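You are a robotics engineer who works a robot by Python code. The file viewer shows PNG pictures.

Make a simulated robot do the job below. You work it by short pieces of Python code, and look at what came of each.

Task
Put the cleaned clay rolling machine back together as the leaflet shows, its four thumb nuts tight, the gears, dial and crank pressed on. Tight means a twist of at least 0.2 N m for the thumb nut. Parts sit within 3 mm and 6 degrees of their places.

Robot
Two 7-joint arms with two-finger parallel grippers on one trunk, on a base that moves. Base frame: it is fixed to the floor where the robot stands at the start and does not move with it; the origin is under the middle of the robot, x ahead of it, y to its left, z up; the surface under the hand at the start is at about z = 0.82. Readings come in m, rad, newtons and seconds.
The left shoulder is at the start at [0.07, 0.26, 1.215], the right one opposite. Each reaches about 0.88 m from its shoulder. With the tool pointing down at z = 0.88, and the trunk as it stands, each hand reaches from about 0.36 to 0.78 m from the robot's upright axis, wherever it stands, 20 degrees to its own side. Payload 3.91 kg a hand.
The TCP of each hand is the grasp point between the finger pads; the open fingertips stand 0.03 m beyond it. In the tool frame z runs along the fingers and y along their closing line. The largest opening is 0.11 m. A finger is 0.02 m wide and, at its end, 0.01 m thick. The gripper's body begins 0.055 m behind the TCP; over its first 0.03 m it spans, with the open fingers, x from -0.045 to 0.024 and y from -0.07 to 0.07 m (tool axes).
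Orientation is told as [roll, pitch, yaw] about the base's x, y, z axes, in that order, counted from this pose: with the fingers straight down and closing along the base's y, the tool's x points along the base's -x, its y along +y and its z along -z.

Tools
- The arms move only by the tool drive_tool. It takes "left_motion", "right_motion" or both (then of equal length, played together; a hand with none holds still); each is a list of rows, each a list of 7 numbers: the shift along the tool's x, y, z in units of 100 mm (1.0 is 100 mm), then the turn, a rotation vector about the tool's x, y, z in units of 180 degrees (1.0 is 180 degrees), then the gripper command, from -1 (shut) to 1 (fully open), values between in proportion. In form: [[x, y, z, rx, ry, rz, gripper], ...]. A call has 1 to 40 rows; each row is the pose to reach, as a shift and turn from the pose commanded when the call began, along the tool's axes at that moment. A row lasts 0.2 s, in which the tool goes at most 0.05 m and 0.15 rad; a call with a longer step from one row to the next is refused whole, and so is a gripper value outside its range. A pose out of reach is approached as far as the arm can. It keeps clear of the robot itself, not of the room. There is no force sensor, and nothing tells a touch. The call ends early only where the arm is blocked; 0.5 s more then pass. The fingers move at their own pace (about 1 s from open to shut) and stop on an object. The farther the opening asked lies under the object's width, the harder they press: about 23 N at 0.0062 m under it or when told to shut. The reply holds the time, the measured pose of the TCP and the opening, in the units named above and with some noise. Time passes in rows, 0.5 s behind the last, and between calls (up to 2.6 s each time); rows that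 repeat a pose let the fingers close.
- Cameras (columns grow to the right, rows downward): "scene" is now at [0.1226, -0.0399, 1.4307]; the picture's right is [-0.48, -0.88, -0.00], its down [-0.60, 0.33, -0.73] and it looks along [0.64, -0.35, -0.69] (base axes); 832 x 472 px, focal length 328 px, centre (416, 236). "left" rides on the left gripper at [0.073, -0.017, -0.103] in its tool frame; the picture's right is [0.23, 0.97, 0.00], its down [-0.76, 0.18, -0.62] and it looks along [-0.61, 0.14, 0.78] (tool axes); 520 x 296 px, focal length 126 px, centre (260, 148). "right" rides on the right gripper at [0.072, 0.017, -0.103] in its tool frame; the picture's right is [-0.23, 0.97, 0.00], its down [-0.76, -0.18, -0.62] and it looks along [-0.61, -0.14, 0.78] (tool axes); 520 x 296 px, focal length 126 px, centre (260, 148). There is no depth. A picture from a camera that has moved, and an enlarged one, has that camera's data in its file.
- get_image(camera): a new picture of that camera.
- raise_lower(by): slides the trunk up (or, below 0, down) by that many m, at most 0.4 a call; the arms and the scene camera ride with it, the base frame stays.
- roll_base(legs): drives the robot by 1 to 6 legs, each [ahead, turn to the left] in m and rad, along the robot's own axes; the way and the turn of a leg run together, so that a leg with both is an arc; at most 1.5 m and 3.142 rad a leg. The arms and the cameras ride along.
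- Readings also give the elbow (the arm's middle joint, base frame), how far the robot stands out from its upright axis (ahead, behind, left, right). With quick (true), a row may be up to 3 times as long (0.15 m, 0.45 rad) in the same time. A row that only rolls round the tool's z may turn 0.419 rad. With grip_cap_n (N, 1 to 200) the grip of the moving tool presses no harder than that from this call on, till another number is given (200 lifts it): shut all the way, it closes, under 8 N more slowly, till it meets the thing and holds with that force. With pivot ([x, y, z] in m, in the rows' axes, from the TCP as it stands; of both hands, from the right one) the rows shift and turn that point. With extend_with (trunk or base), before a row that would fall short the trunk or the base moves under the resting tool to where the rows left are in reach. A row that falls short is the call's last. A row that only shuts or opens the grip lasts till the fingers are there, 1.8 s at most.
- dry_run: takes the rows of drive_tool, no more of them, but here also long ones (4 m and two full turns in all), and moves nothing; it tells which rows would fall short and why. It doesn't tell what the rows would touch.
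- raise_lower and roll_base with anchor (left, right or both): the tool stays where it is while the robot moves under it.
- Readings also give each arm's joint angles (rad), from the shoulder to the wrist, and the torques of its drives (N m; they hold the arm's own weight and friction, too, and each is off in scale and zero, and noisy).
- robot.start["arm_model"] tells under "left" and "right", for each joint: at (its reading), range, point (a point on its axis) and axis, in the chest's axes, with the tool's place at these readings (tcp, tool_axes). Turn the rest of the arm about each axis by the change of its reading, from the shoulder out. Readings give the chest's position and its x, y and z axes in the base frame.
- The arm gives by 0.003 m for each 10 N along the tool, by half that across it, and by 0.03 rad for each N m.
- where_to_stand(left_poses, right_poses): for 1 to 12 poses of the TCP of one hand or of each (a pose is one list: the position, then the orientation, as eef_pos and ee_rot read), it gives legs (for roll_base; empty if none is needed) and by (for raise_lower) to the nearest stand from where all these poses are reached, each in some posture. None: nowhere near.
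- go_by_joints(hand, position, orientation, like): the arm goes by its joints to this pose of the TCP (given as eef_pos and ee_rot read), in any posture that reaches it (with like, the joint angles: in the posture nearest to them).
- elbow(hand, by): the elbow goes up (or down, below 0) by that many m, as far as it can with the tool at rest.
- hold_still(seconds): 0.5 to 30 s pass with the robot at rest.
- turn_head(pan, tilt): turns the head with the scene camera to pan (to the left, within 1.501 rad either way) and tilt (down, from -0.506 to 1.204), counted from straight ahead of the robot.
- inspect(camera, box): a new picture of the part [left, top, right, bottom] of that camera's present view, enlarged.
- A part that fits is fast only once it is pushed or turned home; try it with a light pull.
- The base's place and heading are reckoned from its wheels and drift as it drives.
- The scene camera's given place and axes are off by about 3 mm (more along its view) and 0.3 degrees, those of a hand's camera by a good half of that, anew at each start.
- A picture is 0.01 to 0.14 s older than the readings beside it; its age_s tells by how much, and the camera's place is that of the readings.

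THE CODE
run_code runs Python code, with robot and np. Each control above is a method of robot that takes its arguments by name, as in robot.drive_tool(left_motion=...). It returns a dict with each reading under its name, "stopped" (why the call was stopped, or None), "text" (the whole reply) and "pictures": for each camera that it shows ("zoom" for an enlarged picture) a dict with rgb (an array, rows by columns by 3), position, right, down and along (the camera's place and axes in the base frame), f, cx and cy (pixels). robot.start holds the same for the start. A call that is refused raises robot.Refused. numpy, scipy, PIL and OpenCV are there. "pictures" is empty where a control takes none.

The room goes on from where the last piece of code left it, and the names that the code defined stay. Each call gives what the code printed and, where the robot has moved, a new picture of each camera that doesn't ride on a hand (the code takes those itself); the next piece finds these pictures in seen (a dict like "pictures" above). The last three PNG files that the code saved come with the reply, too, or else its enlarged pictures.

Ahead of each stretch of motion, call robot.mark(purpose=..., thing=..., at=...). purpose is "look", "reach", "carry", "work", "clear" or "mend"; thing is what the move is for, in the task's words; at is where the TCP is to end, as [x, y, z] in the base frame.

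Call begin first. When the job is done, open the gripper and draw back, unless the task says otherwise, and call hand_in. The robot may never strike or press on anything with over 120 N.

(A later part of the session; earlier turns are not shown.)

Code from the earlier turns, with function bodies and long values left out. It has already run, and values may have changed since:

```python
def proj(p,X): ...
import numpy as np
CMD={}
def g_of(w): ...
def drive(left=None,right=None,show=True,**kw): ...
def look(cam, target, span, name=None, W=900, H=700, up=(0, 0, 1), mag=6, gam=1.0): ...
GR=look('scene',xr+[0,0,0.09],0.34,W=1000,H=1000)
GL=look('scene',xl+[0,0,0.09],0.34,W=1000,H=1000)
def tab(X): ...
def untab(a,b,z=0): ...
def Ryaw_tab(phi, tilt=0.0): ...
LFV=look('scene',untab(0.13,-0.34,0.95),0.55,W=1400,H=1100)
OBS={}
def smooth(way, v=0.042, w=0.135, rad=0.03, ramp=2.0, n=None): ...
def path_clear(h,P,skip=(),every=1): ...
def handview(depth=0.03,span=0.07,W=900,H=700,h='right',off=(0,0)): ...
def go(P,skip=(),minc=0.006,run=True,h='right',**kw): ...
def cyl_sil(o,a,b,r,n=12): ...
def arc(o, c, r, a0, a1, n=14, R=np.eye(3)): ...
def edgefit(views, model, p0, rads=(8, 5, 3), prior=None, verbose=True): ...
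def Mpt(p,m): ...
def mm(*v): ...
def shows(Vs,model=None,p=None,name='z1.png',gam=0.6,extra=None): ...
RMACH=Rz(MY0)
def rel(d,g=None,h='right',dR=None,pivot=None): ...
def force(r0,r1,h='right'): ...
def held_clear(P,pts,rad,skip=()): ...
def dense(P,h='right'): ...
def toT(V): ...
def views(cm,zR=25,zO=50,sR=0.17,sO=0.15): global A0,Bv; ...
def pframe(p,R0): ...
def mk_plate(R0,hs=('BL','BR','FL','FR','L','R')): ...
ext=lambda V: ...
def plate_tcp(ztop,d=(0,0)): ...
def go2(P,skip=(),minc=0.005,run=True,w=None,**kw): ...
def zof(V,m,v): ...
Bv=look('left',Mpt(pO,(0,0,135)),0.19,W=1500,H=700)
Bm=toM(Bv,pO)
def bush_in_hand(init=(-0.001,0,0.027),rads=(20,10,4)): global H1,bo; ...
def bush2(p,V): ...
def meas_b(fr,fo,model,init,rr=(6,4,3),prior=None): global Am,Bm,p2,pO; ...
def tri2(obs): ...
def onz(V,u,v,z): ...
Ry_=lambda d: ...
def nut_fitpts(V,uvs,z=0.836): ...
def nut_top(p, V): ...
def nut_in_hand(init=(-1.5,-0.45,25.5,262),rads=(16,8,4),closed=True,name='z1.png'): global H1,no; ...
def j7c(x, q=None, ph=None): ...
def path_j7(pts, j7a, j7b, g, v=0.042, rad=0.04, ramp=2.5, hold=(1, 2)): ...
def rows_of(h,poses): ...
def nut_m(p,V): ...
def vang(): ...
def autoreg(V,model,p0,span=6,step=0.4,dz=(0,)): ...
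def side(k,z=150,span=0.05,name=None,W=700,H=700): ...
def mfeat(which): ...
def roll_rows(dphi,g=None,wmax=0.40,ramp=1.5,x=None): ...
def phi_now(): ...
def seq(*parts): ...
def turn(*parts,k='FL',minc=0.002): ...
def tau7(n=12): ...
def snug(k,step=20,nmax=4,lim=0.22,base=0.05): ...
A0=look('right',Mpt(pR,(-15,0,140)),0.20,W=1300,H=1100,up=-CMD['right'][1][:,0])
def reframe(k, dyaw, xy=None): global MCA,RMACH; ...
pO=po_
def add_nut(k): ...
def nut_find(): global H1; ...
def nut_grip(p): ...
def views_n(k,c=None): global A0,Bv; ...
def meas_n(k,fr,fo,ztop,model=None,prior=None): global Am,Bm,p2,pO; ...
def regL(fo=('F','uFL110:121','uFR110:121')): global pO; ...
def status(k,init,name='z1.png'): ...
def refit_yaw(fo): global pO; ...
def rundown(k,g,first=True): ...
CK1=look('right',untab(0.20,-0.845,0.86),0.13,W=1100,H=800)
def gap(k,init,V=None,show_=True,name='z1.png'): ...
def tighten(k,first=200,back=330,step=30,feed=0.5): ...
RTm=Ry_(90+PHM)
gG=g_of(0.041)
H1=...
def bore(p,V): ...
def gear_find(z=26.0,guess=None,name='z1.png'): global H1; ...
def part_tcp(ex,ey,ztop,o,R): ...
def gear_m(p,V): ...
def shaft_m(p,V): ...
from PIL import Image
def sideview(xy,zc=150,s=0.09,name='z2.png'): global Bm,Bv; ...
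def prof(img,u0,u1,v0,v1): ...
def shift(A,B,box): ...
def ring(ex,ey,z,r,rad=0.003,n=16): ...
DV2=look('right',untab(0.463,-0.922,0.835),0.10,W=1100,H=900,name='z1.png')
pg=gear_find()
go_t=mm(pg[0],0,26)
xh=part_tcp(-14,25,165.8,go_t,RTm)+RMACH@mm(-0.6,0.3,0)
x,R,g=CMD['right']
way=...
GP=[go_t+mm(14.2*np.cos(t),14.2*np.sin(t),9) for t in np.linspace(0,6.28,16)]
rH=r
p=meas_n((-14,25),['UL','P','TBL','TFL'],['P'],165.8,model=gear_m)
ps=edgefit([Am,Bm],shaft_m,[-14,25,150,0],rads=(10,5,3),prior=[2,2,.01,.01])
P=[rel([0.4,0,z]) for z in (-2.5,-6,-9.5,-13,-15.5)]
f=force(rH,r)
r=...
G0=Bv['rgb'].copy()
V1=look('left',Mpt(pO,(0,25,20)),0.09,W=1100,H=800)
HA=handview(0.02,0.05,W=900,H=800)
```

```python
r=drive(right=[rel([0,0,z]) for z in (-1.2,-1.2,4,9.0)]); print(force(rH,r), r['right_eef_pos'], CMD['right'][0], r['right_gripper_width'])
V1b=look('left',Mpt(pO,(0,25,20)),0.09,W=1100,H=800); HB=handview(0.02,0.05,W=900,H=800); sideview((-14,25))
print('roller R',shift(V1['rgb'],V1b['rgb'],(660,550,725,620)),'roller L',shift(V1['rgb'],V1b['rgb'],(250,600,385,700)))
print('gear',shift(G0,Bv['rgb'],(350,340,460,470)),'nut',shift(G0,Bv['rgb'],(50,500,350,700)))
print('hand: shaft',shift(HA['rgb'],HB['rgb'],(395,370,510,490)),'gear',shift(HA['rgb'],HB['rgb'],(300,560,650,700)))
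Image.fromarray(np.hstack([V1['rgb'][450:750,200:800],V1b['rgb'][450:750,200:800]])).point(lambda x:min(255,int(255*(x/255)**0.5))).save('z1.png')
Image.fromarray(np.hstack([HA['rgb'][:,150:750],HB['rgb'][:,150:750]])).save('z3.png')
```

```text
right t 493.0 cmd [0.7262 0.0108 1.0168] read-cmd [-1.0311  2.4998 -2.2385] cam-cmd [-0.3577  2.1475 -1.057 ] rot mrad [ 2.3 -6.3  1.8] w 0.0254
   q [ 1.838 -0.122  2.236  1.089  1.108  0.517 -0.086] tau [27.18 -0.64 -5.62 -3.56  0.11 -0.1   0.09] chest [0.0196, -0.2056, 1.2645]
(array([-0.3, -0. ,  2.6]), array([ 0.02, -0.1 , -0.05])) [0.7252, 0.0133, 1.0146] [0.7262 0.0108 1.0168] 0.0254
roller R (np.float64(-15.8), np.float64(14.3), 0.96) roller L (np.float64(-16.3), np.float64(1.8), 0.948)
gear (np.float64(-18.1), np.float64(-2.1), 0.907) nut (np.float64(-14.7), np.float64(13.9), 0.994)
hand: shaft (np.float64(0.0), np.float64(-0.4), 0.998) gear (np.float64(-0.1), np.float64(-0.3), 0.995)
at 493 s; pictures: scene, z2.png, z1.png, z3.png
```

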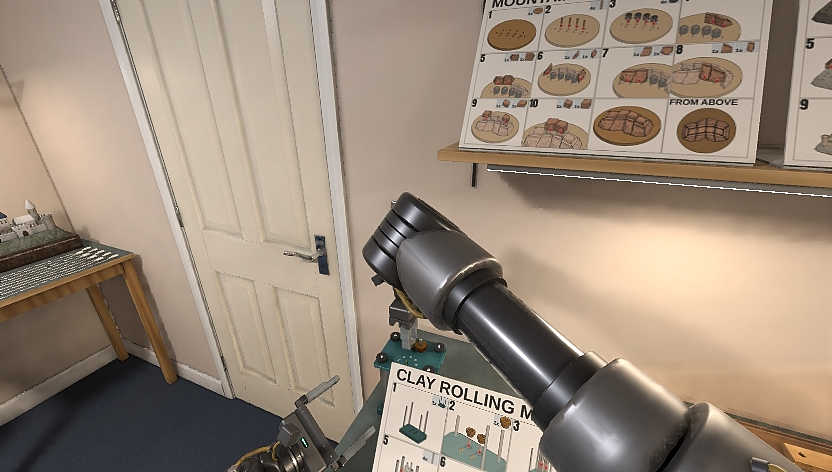

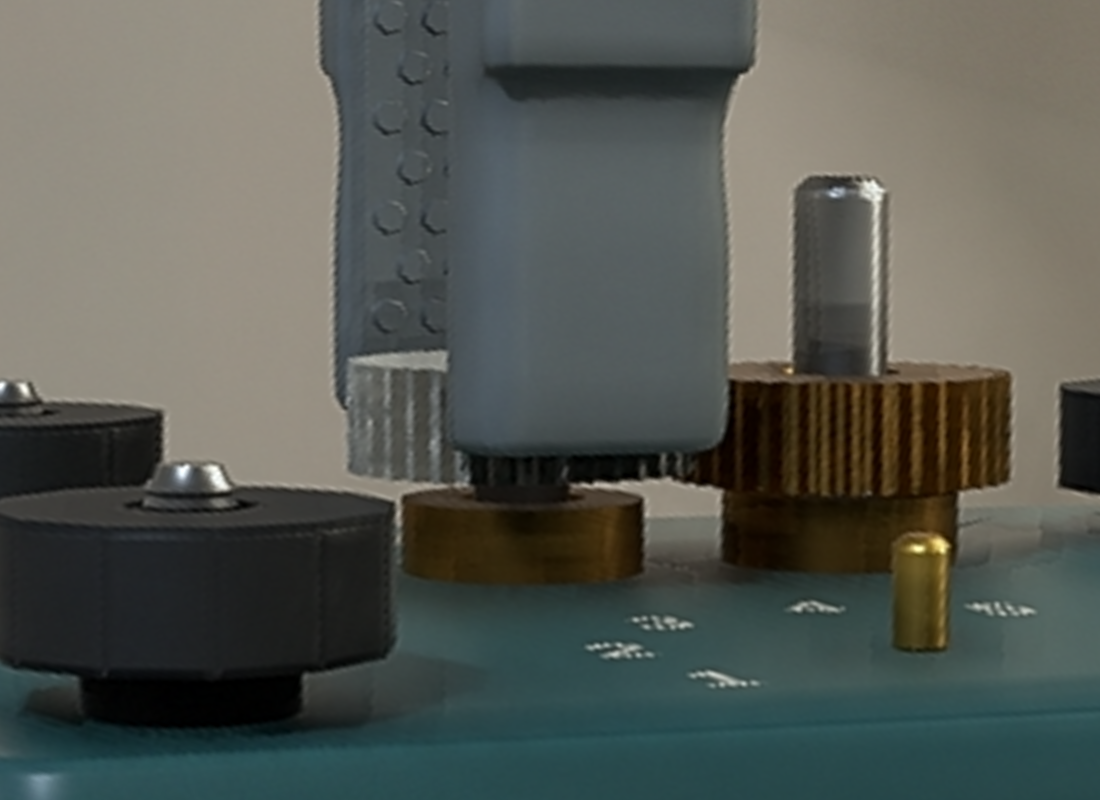

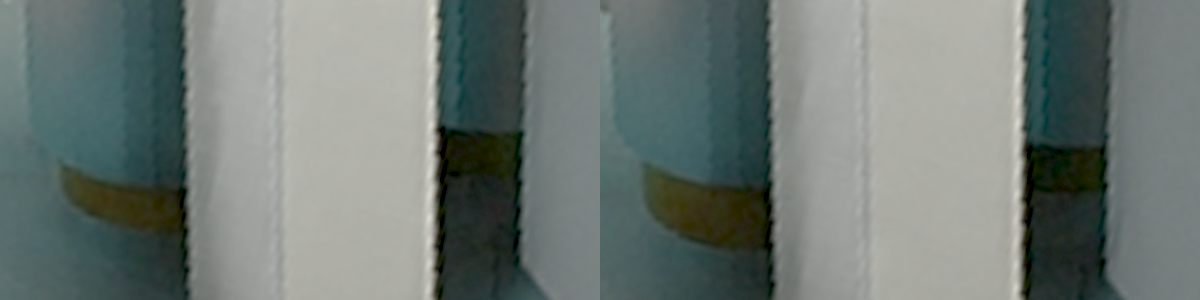

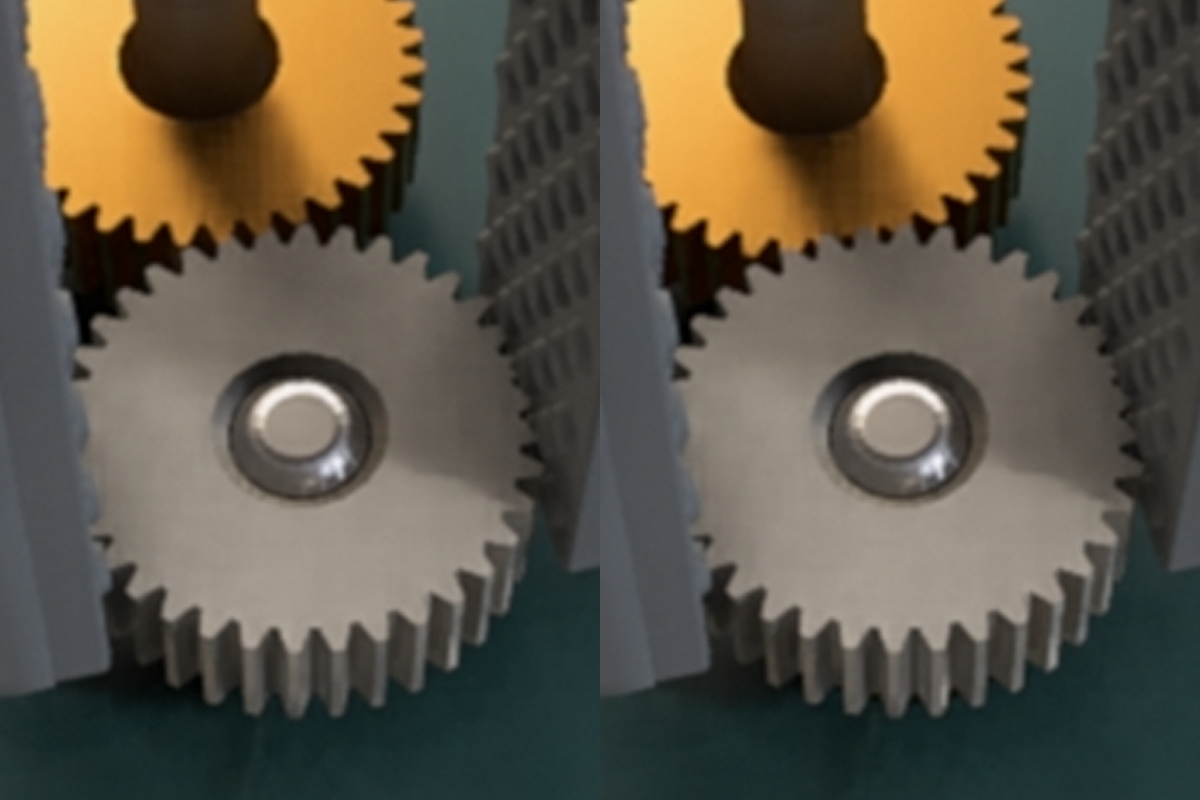

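```python
robot.mark(purpose='clear',thing='white gear',at=list(rel([0,0,40])[0]))
xg=rel([0,0,-4.2])
r=drive(right=[xg,(xg[0],xg[1],gG)])
OBS['gL']=np.vstack([ring(-14,25,145.5,14.2),ring(-14,25,149,14.2)])
for k,v in list(globals().items()):
    if isinstance(v,dict) and 'rgb' in v: print(k,v['rgb'].shape,v.get('cam'),np.round(tab(v['position']),2) if np.linalg.norm(v['position'])>0.5 else '', end=' | ')
import os; print(os.listdir('.'))
```

```text
right t 493.6 cmd [0.7262 0.0108 1.0126] read-cmd [-0.9311  3.1998  0.7615] cam-cmd [0.3404 2.8971 0.1672] rot mrad [ 3.5 -5.9  0.9] w 0.0405
   q [ 1.833 -0.119  2.238  1.082  1.105  0.515 -0.084] tau [26.03 -1.03 -5.13 -2.63  0.11 -0.19  0.05] chest [0.0193, -0.2057, 1.2647]
S0 (472, 832, 3) None [-0.22 -0.23  1.43] | L0 (296, 520, 3) None [-0.11 -0.19  1.26] | A (900, 900, 3) right  | L1 (296, 520, 3) None [ 0.21 -0.07  1.25] | Z1 (296, 520, 3) None [ 0.21 -0.07  1.25] | Z2 (296, 520, 3) None [ 0.21 -0.07  1.25] | Z3 (296, 520, 3) None [ 0.21 -0.07  1.25] | VL (1000, 1100, 3) left [ 0.21 -0.07  1.25] | VS (900, 900, 3) scene [-0.23 -0.23  1.43] | GR (1000, 1000, 3) scene [-0.23 -0.23  1.43] | GL (1000, 1000, 3) scene [-0.23 -0.23  1.43] | S1 (472, 832, 3) None [-0.22 -0.23  1.49] | T1 (1050, 1500, 3) scene [-0.22 -0.23  1.49] | VL2 (1000, 1100, 3) left [ 0.21 -0.07  1.31] | T2 (1000, 1100, 3) scene [-0.22 -0.23  1.49] | T3 (800, 1200, 3) scene [-0.22 -0.23  1.49] | LFV (1100, 1400, 3) scene [-0.22 -0.23  1.49] | S2 (472, 832, 3) None [-0.22 -0.24  1.52] | Za (472, 832, 3) None [-0.22 -0.24  1.52] | Zb (472, 832, 3) None [-0.22 -0.24  1.52] | S3 (472, 832, 3) None [-0.19 -0.34  1.51] | VS3 (900, 1100, 3) scene [-0.19 -0.34  1.51] | R3 (296, 520, 3) None [ 0.31 -0.75  1.25] | O1 (1150, 1100, 3) None [ 0.31 -0.75  1.25] |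 VO (500, 900, 3) left [ 0.07 -0.01  1.01] | O2 (1000, 1080, 3) None [ 0.32 -0.6   1.04] | H1 (850, 1100, 3) right [ 0.4  -0.86  0.96] | B1 (800, 1100, 3) right [ 0.32 -0.6   1.04] | H2 (900, 800, 3) right [ 0.56 -0.82  1.08] | M1 (900, 1100, 3) right [ 0.42 -0.05  1.05] | Bv (800, 1100, 3) left [ 0.07 -0.01  1.01] | A0 (900, 900, 3) right [ 0.38 -0.01  1.13] | O3 (900, 960, 3) None [ 0.54 -0.78  1.07] | Bm (800, 1100, 3) left  | V (500, 1300, 3) left [ 0.07 -0.01  1.01] | O4 (900, 900, 3) None [ 0.54 -0.93  1.14] | p_ (472, 832, 3) None [-0.19 -0.34  1.51] | Am (900, 900, 3) right  | O5 (1000, 1100, 3) None [ 0.55 -0.82  1.08] | DIALV (700, 700, 3) right [ 0.55 -0.82  1.08] | O6 (1000, 1100, 3) None [ 0.4  -0.85  1.02] | H3 (1300, 1400, 3) right [ 0.39 -0.03  1.1 ] | O (1000, 1100, 3) left [ 0.21 -0.07  1.31] | Bw (700, 1000, 3) left [ 0.07 -0.01  1.01] | B1_ (700, 700, 3) left [ 0.07 -0.01  1.01] | O7 (1100, 1100, 3) None [ 0.32 -0.88  0.96] | CK1 (800, 1100, 3) right [ 0.24 -0.96  0.96] | V1 (800, 1100, 3) left [ 0.07 -0.01  1.01] | V2 (1000, 1000, 3) left [ 0.07 -0.01  1.01] | HA (800, 900, 3) right [ 0.38 -0.01  1.12] | V1b (800, 1100, 3) left [ 0.07 -0.01  1.01] | HB (800, 900, 3) right [ 0.38 -0.01  1.12] | DV2 (900, 1100, 3) right [ 0.4  -0.86  0.96] | CK2 (800, 1100, 3) right [ 0.4  -0.86  0.96] | OD (800, 1000, 3) None [ 0.4  -0.86  0.96] | ['now.json', '.link', 'lib3.py', '.new', 'lib4.py', '.mark', '.shown', 'z3.png', 'z1.png', 'lib6.py', 'lib0.py', 'lib2.py', 'printed.txt', 'lib5.py', 'left.png', 'pics', 'z2.png', 'lib1.py', 'right.png']
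at 494 s; pictures: scene
```

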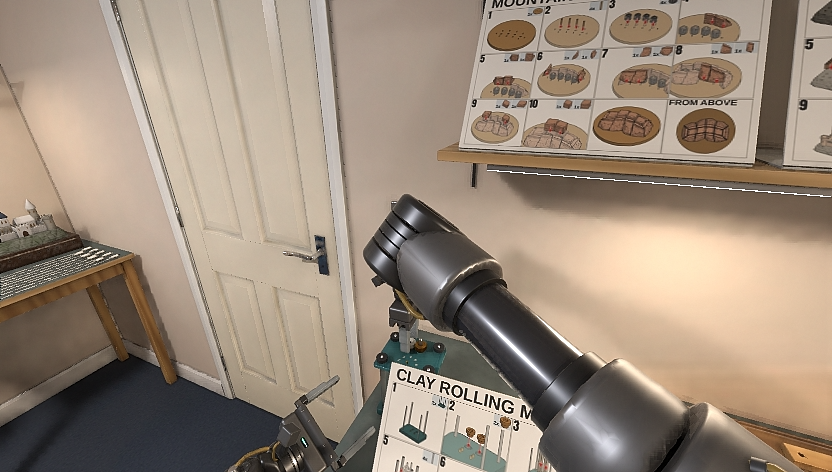

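```python
Image.fromarray(LFV['rgb']).save('z1.png')
Image.fromarray(np.hstack([GL['rgb'],GR['rgb']])).save('z2.png')
Image.fromarray(CK1['rgb']).save('z3.png')
```

```text
at 494 s; pictures: z1.png, z2.png, z3.png
```

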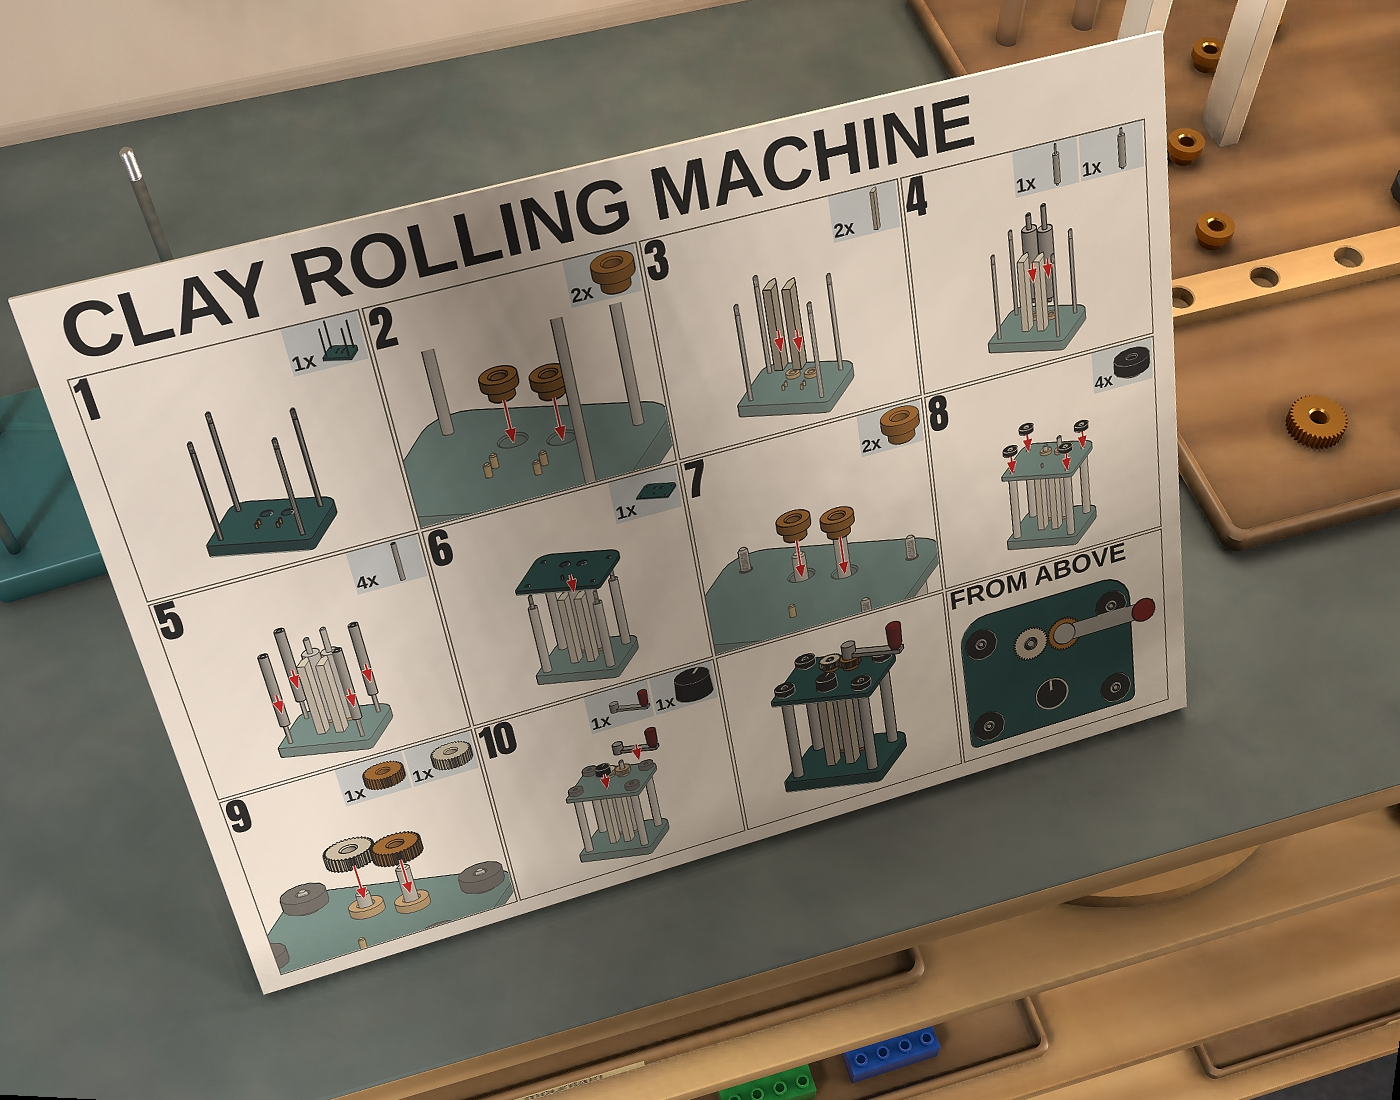

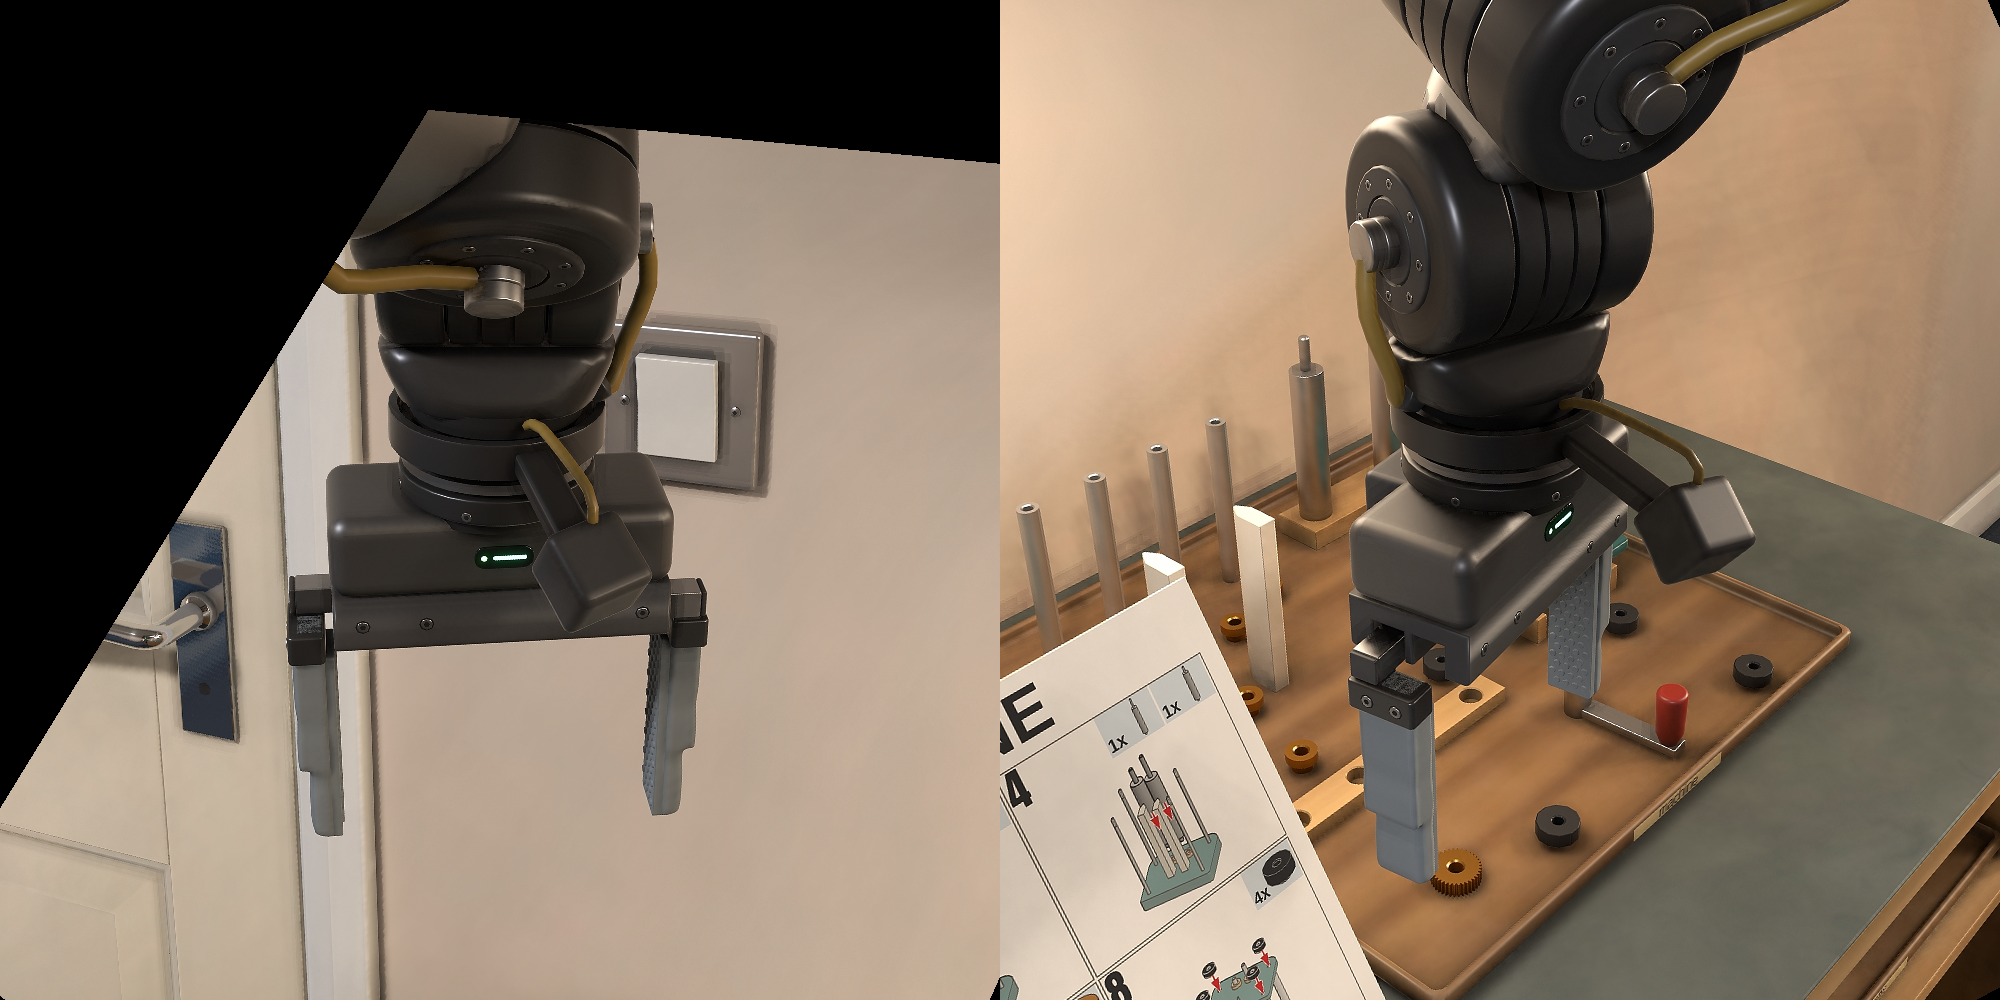

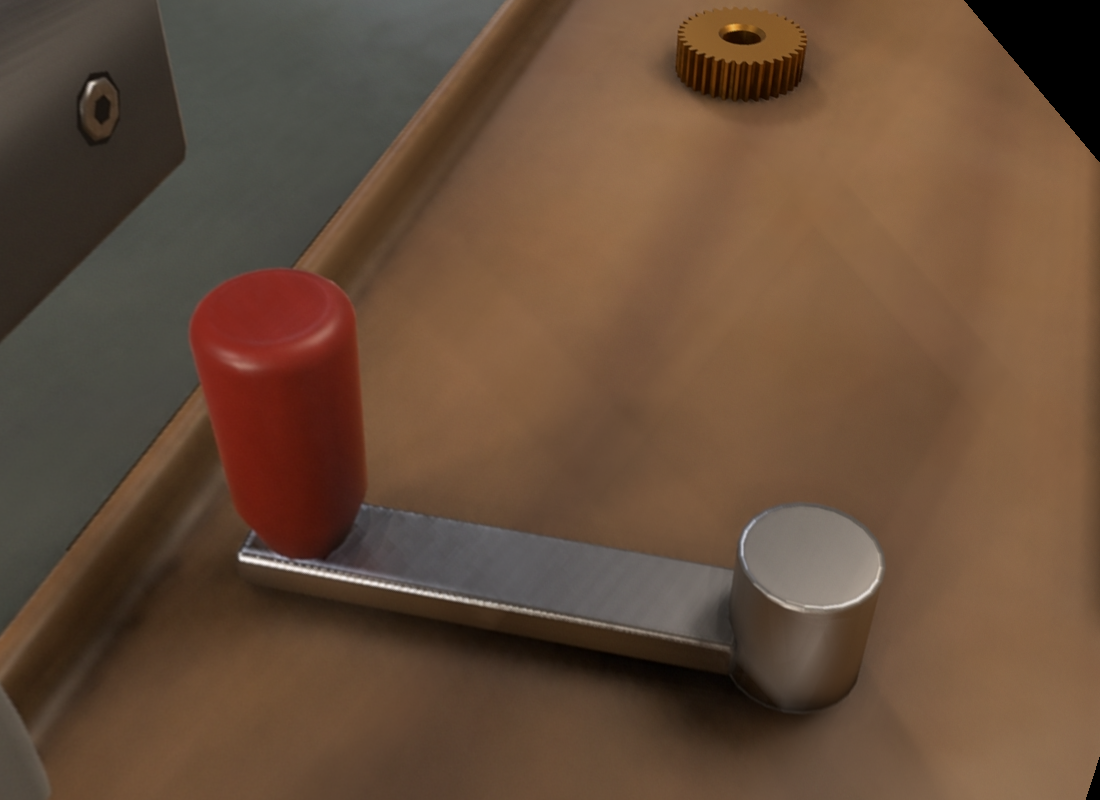

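```python
def dial_w(p,V):   # a,b (mm), height, r bottom, r top
    o=V['position']; c=untab(p[0]*1e-3,p[1]*1e-3,0.824); t=c+mm(0,0,p[2])
    return [arc(o,c,p[3]*1e-3,-80,80,20),arc(o,t,p[4]*1e-3,100,260,20)]
pd=edgefit([DV2],dial_w,[459.3,-922.8,16.5,13.2,12.4],rads=(14,8,4),prior=[3,3,3,1,1]); shows([DV2],dial_w,pd,name='z1.png')
zt=0.824+pd[2]*1e-3
m0=onz(DV2,613,455,zt); m1=onz(DV2,686,517,zt); print(m0,m1,np.degrees(np.arctan2(m1[1]-m0[1],m1[0]-m0[0])),np.degrees(np.arctan2(m1[1]-pd[1]*1e-3,m1[0]-pd[0]*1e-3)))
OBS['block']=np.array([[*untab(a,b,0.835),0.004] for a in (0.5015,0.515,0.53) for b in np.arange(-0.985,-0.866,0.008)])
tD=untab(pd[0]*1e-3-0.002,pd[1]*1e-3-0.001,0.8624); gD=g_of(0.038)
x0=CMD['right'][0]
def path_roll(pts,ph1,g,rad=0.02,v=0.042,ramp=2.5,hold=(2,2),g0=None):
    R0=CMD['right'][1]; ph0=np.radians(phi_now())
    for n in range(0,41):
        P=smooth([(p_,R0,g) for p_ in pts],v=v,rad=rad,ramp=ramp,n=n); N=len(P)
        if N<n: continue
        M=N-hold[0]-hold[1]; k=np.arange(M)+.5; sp=np.minimum(1,np.minimum(k,M-k)/1.5); u=np.r_[np.zeros(hold[0]),np.cumsum(sp)/sp.sum(),np.ones(hold[1])]
        phs=ph0+(np.radians(ph1)-ph0)*u
        if abs(np.diff(np.r_[ph0,phs])).max()<0.147:
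            return [(x,Ryaw_tab(p_,0),g if (g0 is None or i>=hold[0]) else g0) for i,((x,_,_),p_) in enumerate(zip(P,phs))]
print(phi_now())
P=path_roll([x0,x0+[0,0,0.052],untab(0.35,-0.45,1.04),untab(0.39,-0.80,0.97),tD+[0,0,0.06],tD],-90,gD,g0=gG,hold=(3,2))
print([np.round(tab(p[0]),3).tolist() for p in P[:5]+P[-5:]], path_clear('right',dense(P)[2:],skip=('gL',)))
go(P,skip=('gL','ubL'),run=False)
```

```text
fit [ 459.39 -923.29   15.69   13.65   12.7 ] n 40 med px 0.42 in 1.0
[ 0.4565 -0.9233  0.8397] [ 0.4477 -0.9231  0.8397] 178.69804732742128 179.08811566217454
91.99875349073459
[[0.364, -0.089, 1.02], [0.364, -0.089, 1.043], [0.363, -0.113, 1.063], [0.362, -0.151, 1.06], [0.36, -0.189, 1.058], [0.434, -0.882, 0.939], [0.451, -0.913, 0.926], [0.457, -0.924, 0.893], [0.457, -0.924, 0.87], [0.457, -0.924, 0.862]] (0.0111, 'block', 'tip', 124)
28 rows (0.0111, 'block', 'tip', 27) {'q': array([2.76, 1.8 , 1.86, 0.22, 0.25, 1.12, 1.11]), 'err': np.float64(0.0), 'leaf': np.float64(0.112), 'shelf': np.float64(0.019), 'marg': np.float64(0.19)} every row is in reach
NOT RUN
at 494 s; pictures: scene, z1.png
```

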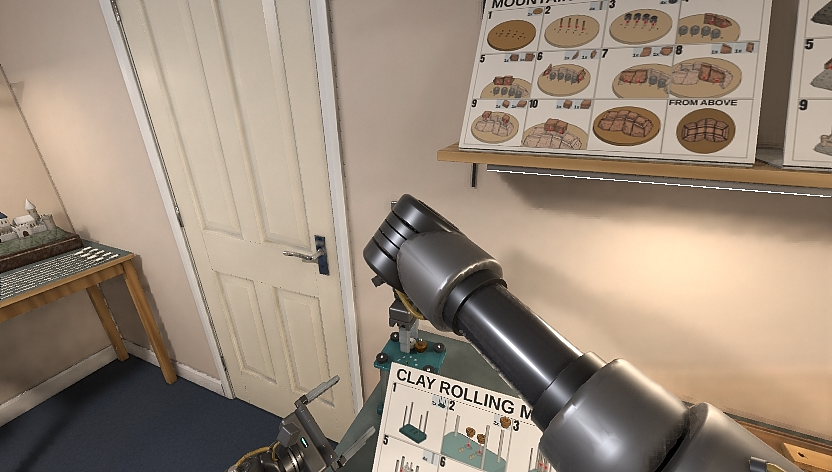

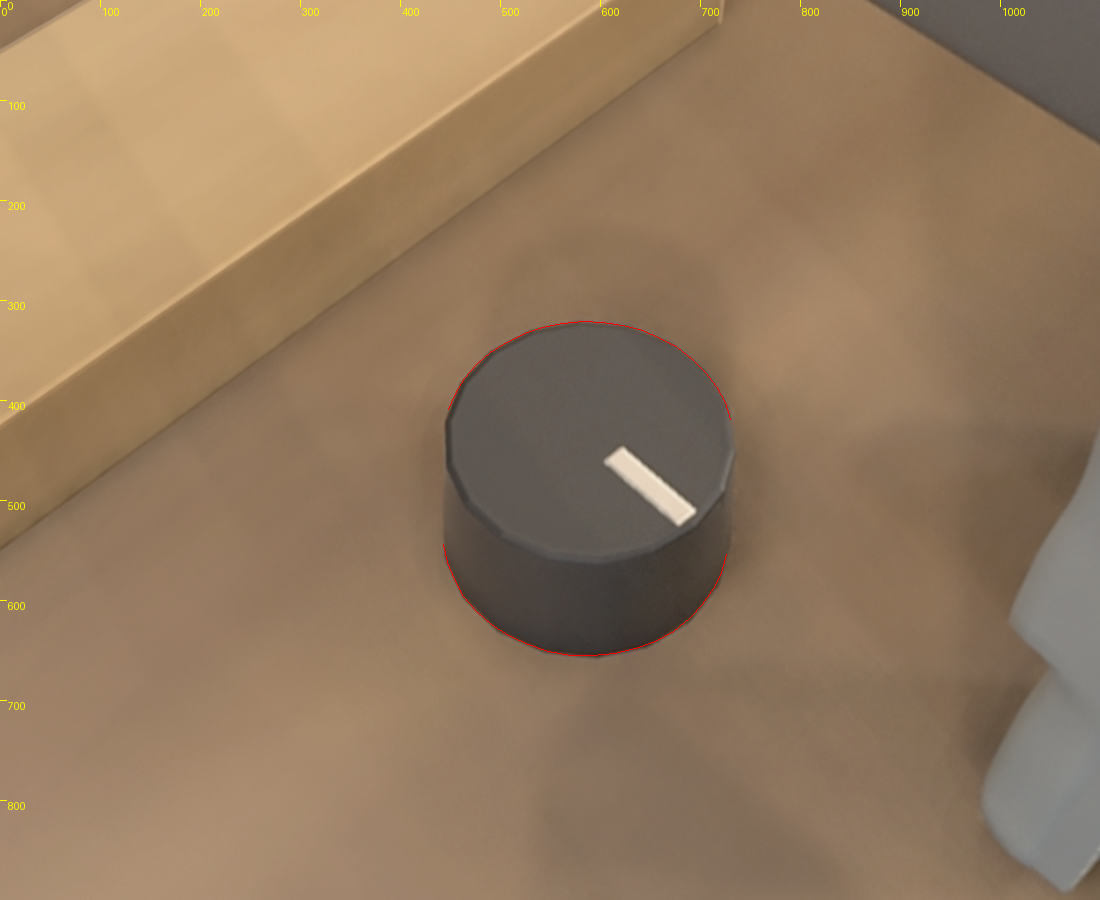

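```python
gD=g_of(0.040)
P=path_roll([x0,x0+[0,0,0.045],untab(0.345,-0.45,1.035),untab(0.39,-0.80,0.965),tD+[0,0,0.055],tD],-90,gD,g0=gG,hold=(3,2),rad=0.018)
print(path_clear('right',dense(P)[2:],skip=('gL',)))
robot.mark(purpose='reach',thing='dial',at=list(tD))
r=go(P,skip=('gL','ubL'))
def dial_t(p,V):   # in the tool frame: x,y,ztop
    o=V['position']; t=mm(*p[:3])
    return [arc(o,t+mm(0,0,15.7),.01365,-45,45,14),arc(o,t,.0127,110,250,20)]
def dial_find(z=22.3,guess=(-1.6,-0.5),name='z1.png'):
    global H1
    H1=handview(0.028,0.07,W=1100,H=850); T_=toT(H1); p=np.array([*guess,z])
    p=autoreg(T_,dial_t,p,span=4,step=0.25)
    p=edgefit([T_],dial_t,p,rads=(8,4),prior=[3,3,1.0]); shows([T_],dial_t,p,name=name); return p
if r: pg=dial_find(); print(pg)
```

```text
(0.0101, 'block', 'tip', 125)
28 rows (0.0101, 'block', 'tip', 27) {'q': array([2.76, 1.8 , 1.85, 0.22, 0.25, 1.13, 1.11]), 'err': np.float64(0.0), 'leaf': np.float64(0.112), 'shelf': np.float64(0.02), 'marg': np.float64(0.18)} every row is in reach
right t 500.1 cmd [ 0.6892 -0.8288  0.8624] read-cmd [ 1.384   1.9173 -1.2   ] cam-cmd [ 0.1816  1.7345 -0.5459] rot mrad [ 2.9 -2.   0.3] w 0.0405
   q [2.754 1.789 1.861 0.251 0.241 1.105 1.105] tau [ -2.58 -25.79  -0.23  -6.56   0.14  -0.1    0.06] chest [0.0199, -0.2063, 1.2664]
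fit [-1.71 -2.86 22.05] n 34 med px 0.59 in 1.0
[-1.7061 -2.8597 22.0528]
at 500 s; pictures: scene, z1.png
```

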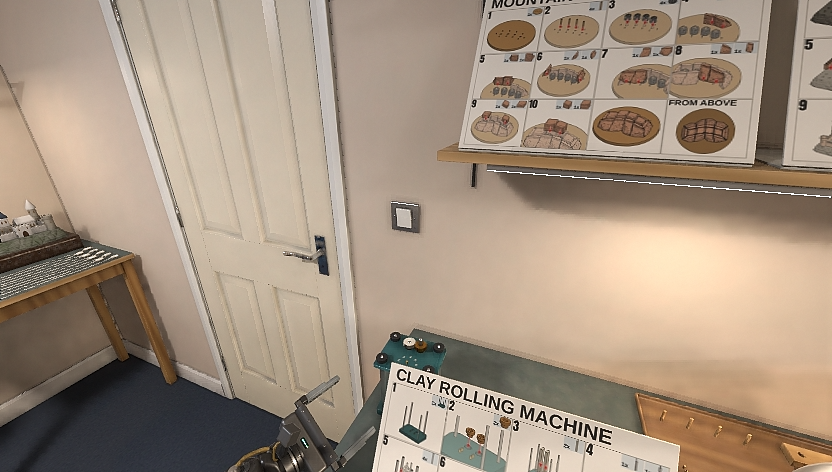

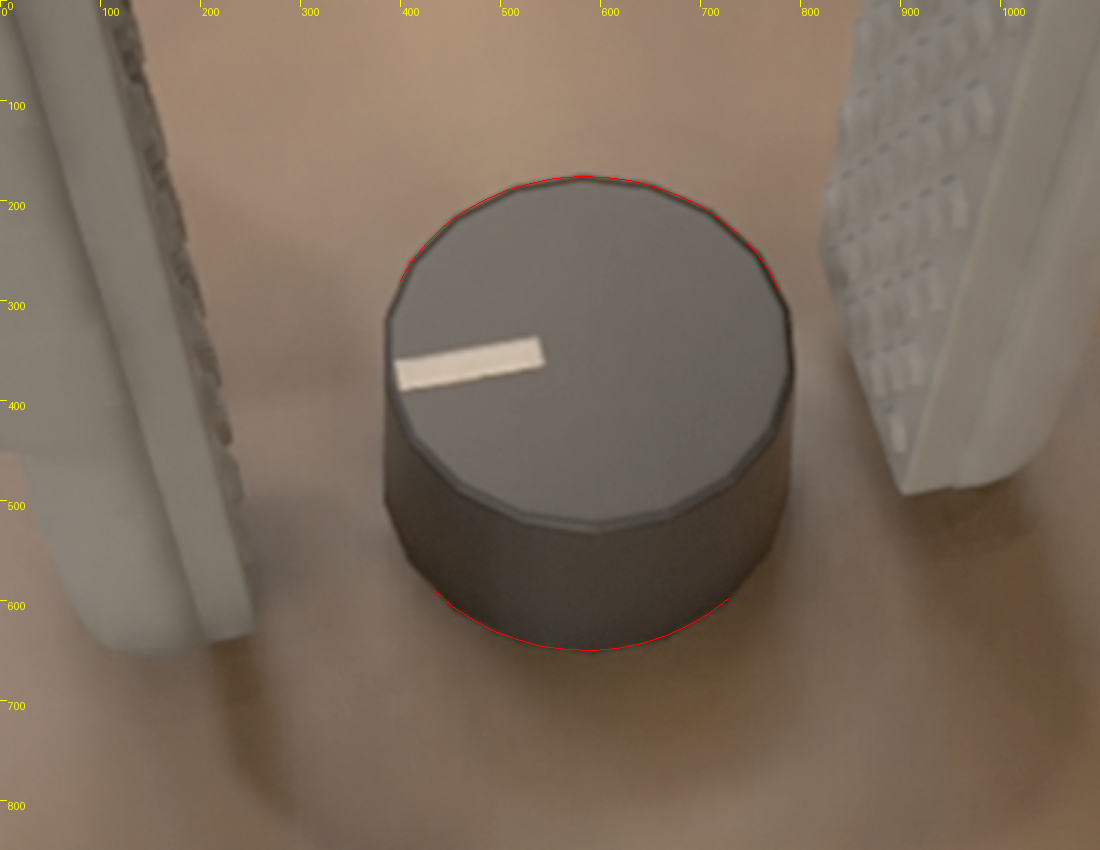

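```python
x,R,g=CMD['right']; x1=x+R@mm(pg[0]+1.6,pg[1]+0.5,0)
r=drive(right=[(x1,R,gD),(x1,R,-1.0)])
pg=dial_find(z=22.05); print(pg)
def pointer(V,pz):
    im=V['rgb'].astype(float).sum(2); c=proj(V,np.array([mm(*pz)]))[0]
    rr=np.linalg.norm(proj(V,np.array([mm(pz[0],pz[1]+12.3,pz[2])]))[0]-c)
    yy,xx=np.mgrid[:im.shape[0],:im.shape[1]]
    d=V['along']+((xx+.5-V['cx'])/V['f'])[...,None]*V['right']+((yy+.5-V['cy'])/V['f'])[...,None]*V['down']
    X=V['position']+d*((pz[2]*1e-3-V['position'][2])/d[...,2])[...,None]; Y=X[...,:2]*1e3-pz[:2]
    ins=np.linalg.norm(Y,axis=2)<11.0; th=(np.median(im[ins])+np.percentile(im[ins],99))/2; m=ins&(im>th)
    Q=Y[m]; w,U=np.linalg.eigh(np.cov(Q.T)); u=U[:,1]*np.sign(U[:,1]@Q.mean(0))
    return np.degrees(np.arctan2(u[1],u[0])),np.degrees(np.arctan2(*Q.mean(0)[::-1])),Q.mean(0)
print(pointer(toT(H1),pg))
```

```text
right t 500.8 cmd [ 0.6916 -0.8291  0.8624] read-cmd [ 2.5362  2.5768 -1.5   ] cam-cmd [ 1.2554  1.1013 -0.4081] rot mrad [-0.1 -3.5  0.8] w 0.0257
   q [2.813 1.803 1.845 0.209 0.154 1.134 1.026] tau [ -2.16 -25.54  -0.54  -5.82   0.21  -0.19   0.1 ] chest [0.02, -0.2062, 1.2664]
fit [-0.64 -0.32 22.4 ] n 34 med px 0.67 in 1.0
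[-0.6423 -0.3184 22.4023]
(np.float64(92.68334740313256), np.float64(93.19416671935922), array([-0.3579,  6.4138]))
at 501 s; pictures: scene, z1.png
```

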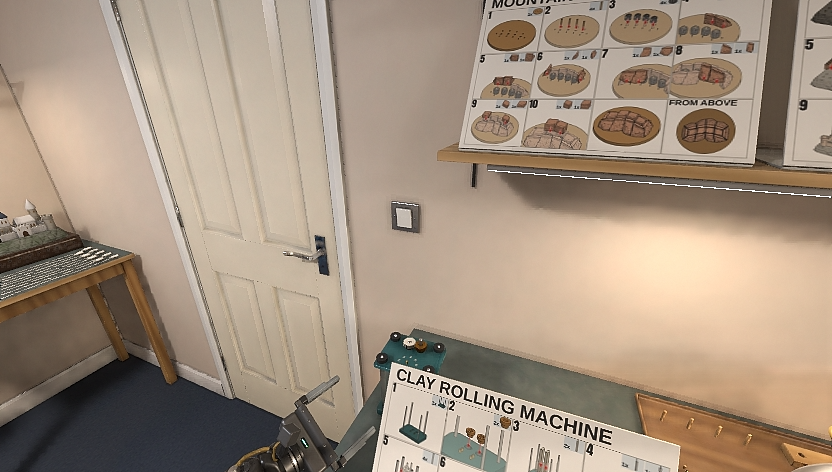

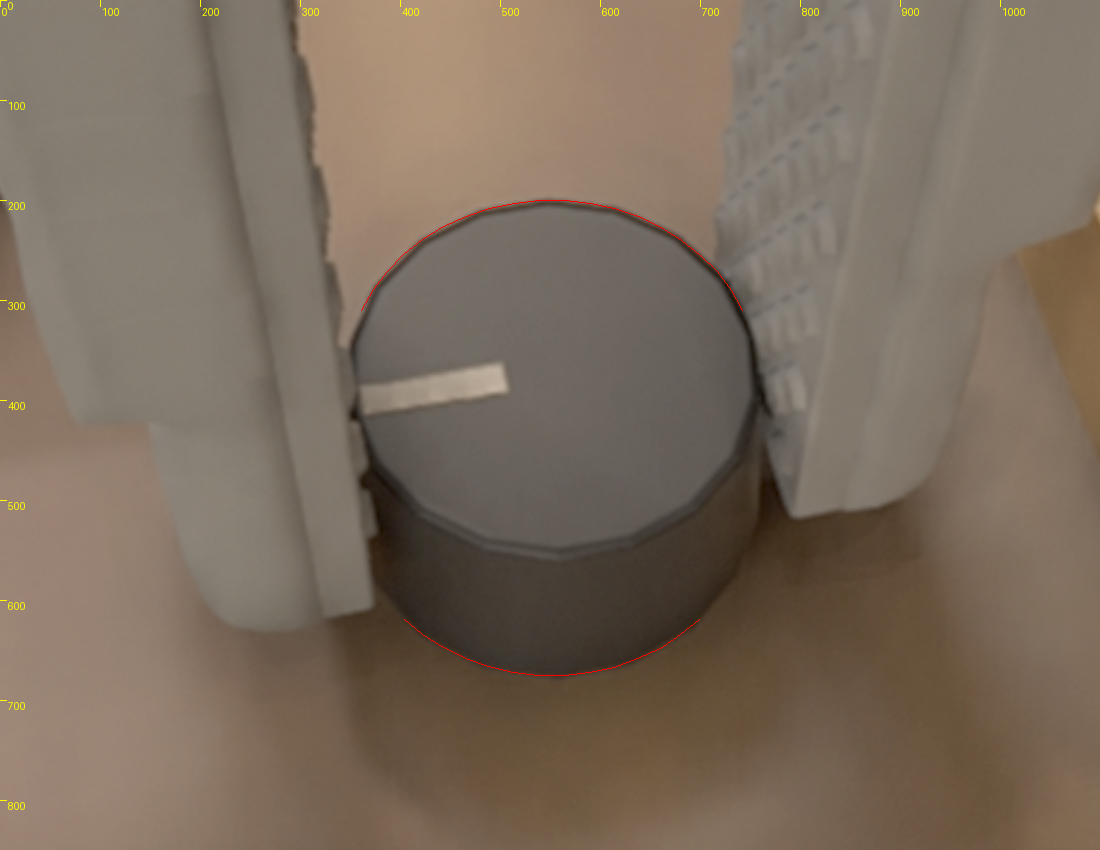

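```python
do_t=mm(pg[0],0,22.3); RD=Ry_(94)
xh=part_tcp(0,-25,164.5,do_t,RD)+RMACH@mm(-0.3,0.3,0)
x=CMD['right'][0]
P=path_roll([x,x+[0,0,0.055],untab(0.39,-0.80,0.965),untab(0.335,-0.45,1.03),xh+[0,0,0.028],xh],94,-1.,hold=(2,3),rad=0.015)
print([np.round(tab(p[0]),3).tolist() for p in P[-6:]])
DP=[do_t+mm(13.7*np.cos(t),13.7*np.sin(t),16) for t in np.linspace(0,6.28,16)]
print(held_clear(dense(P)[6:],DP,0.0,skip=('pin',)))
robot.mark(purpose='carry',thing='dial',at=list(xh))
r=go2(P,minc=0.004)
```

```text
[[0.321, -0.216, 1.044], [0.319, -0.181, 1.046], [0.317, -0.146, 1.048], [0.315, -0.112, 1.049], [0.315, -0.106, 1.03], [0.315, -0.106, 1.023]]
(0.012, 'top', 126)
29 rows (0.0144, 'gR', 'tip', 132) {'q': array([ 1.75, -0.33,  1.87,  1.31,  1.38,  0.23, -0.1 ]), 'err': np.float64(0.0), 'leaf': np.float64(0.114), 'shelf': np.float64(0.041), 'marg': np.float64(0.04)} every row is in reach
right t 507.0 cmd [0.6748 0.002  1.0228] read-cmd [1.9605 1.8021 0.1615] cam-cmd [0.8526 3.1566 0.1488] rot mrad [2.  1.1 2.4] w 0.0258
   q [ 1.881 -0.283  2.152  1.37   1.145  0.387 -0.204] tau [25.14 -0.19 -6.61 -2.01  0.08 -0.22 -0.01] chest [0.0198, -0.2061, 1.266]
at 507 s; pictures: scene
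```

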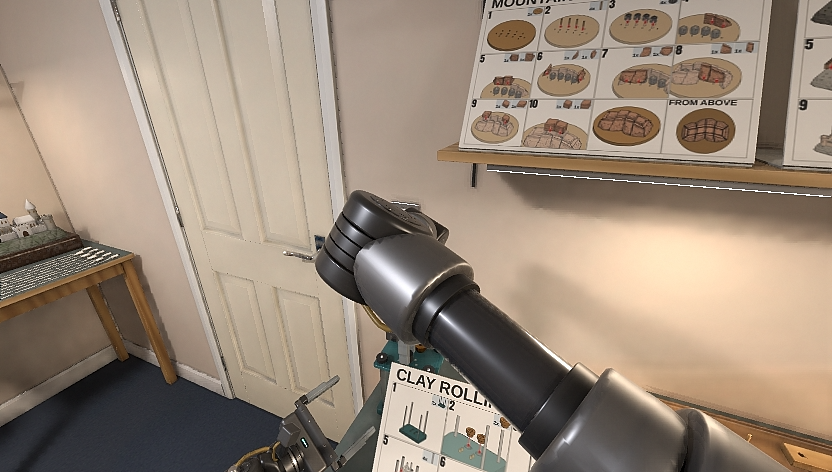

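```python
rH=r
regL(); views((0,-25),zR=145,zO=150,sR=0.19,sO=0.11)
def dial_m(p,V):
    c=mm(*p[:3]); o=V['position']; b=c-mm(0,0,15.7)
    if V['cam']=='right': return [arc(o,b,.01365,-45,45,14),arc(o,c,.0127,120,240,20)]
    return [arc(o,b,0.01365,-75,75,16)]+cyl_sil(o,b+mm(0,0,.6),b+mm(0,0,4),0.01355,5)
Image.fromarray(np.hstack([A0['rgb'],Bv['rgb']])).save('z2.png')
p=meas_n((0,-25),['TBL','TFL'],['P'],164.5,model=dial_m); print('dial',p)
pg=dial_find(z=22.3,guess=pg[:2],name='z3.png'); print(pg,pointer(toT(H1),pg))
```

```text
fit [ -0.98   0.19  -2.54 -26.47   2.96   0.32] n 45 med px 0.47 in 1.0
fit [  1.94  -0.09  -3.52 -27.07  -0.9    2.4 ] n 23 med px 0.59 in 1.0
fit [ -1.01   0.25  -2.55 -26.47   2.95   0.32] n 13 med px 0.41 in 1.0
fit [    0.26   -23.61   164.   -2844.86] n 51 med px 0.39 in 1.0
dial [    0.2571   -23.6118   164.0005 -2844.8649]
fit [-0.79 -0.47 22.89] n 34 med px 0.46 in 1.0
[-0.7859 -0.4722 22.8904] (np.float64(92.420735039728), np.float64(92.83452020174794), array([-0.3397,  6.861 ]))
at 507 s; pictures: z2.png, z1.png, z3.png
```

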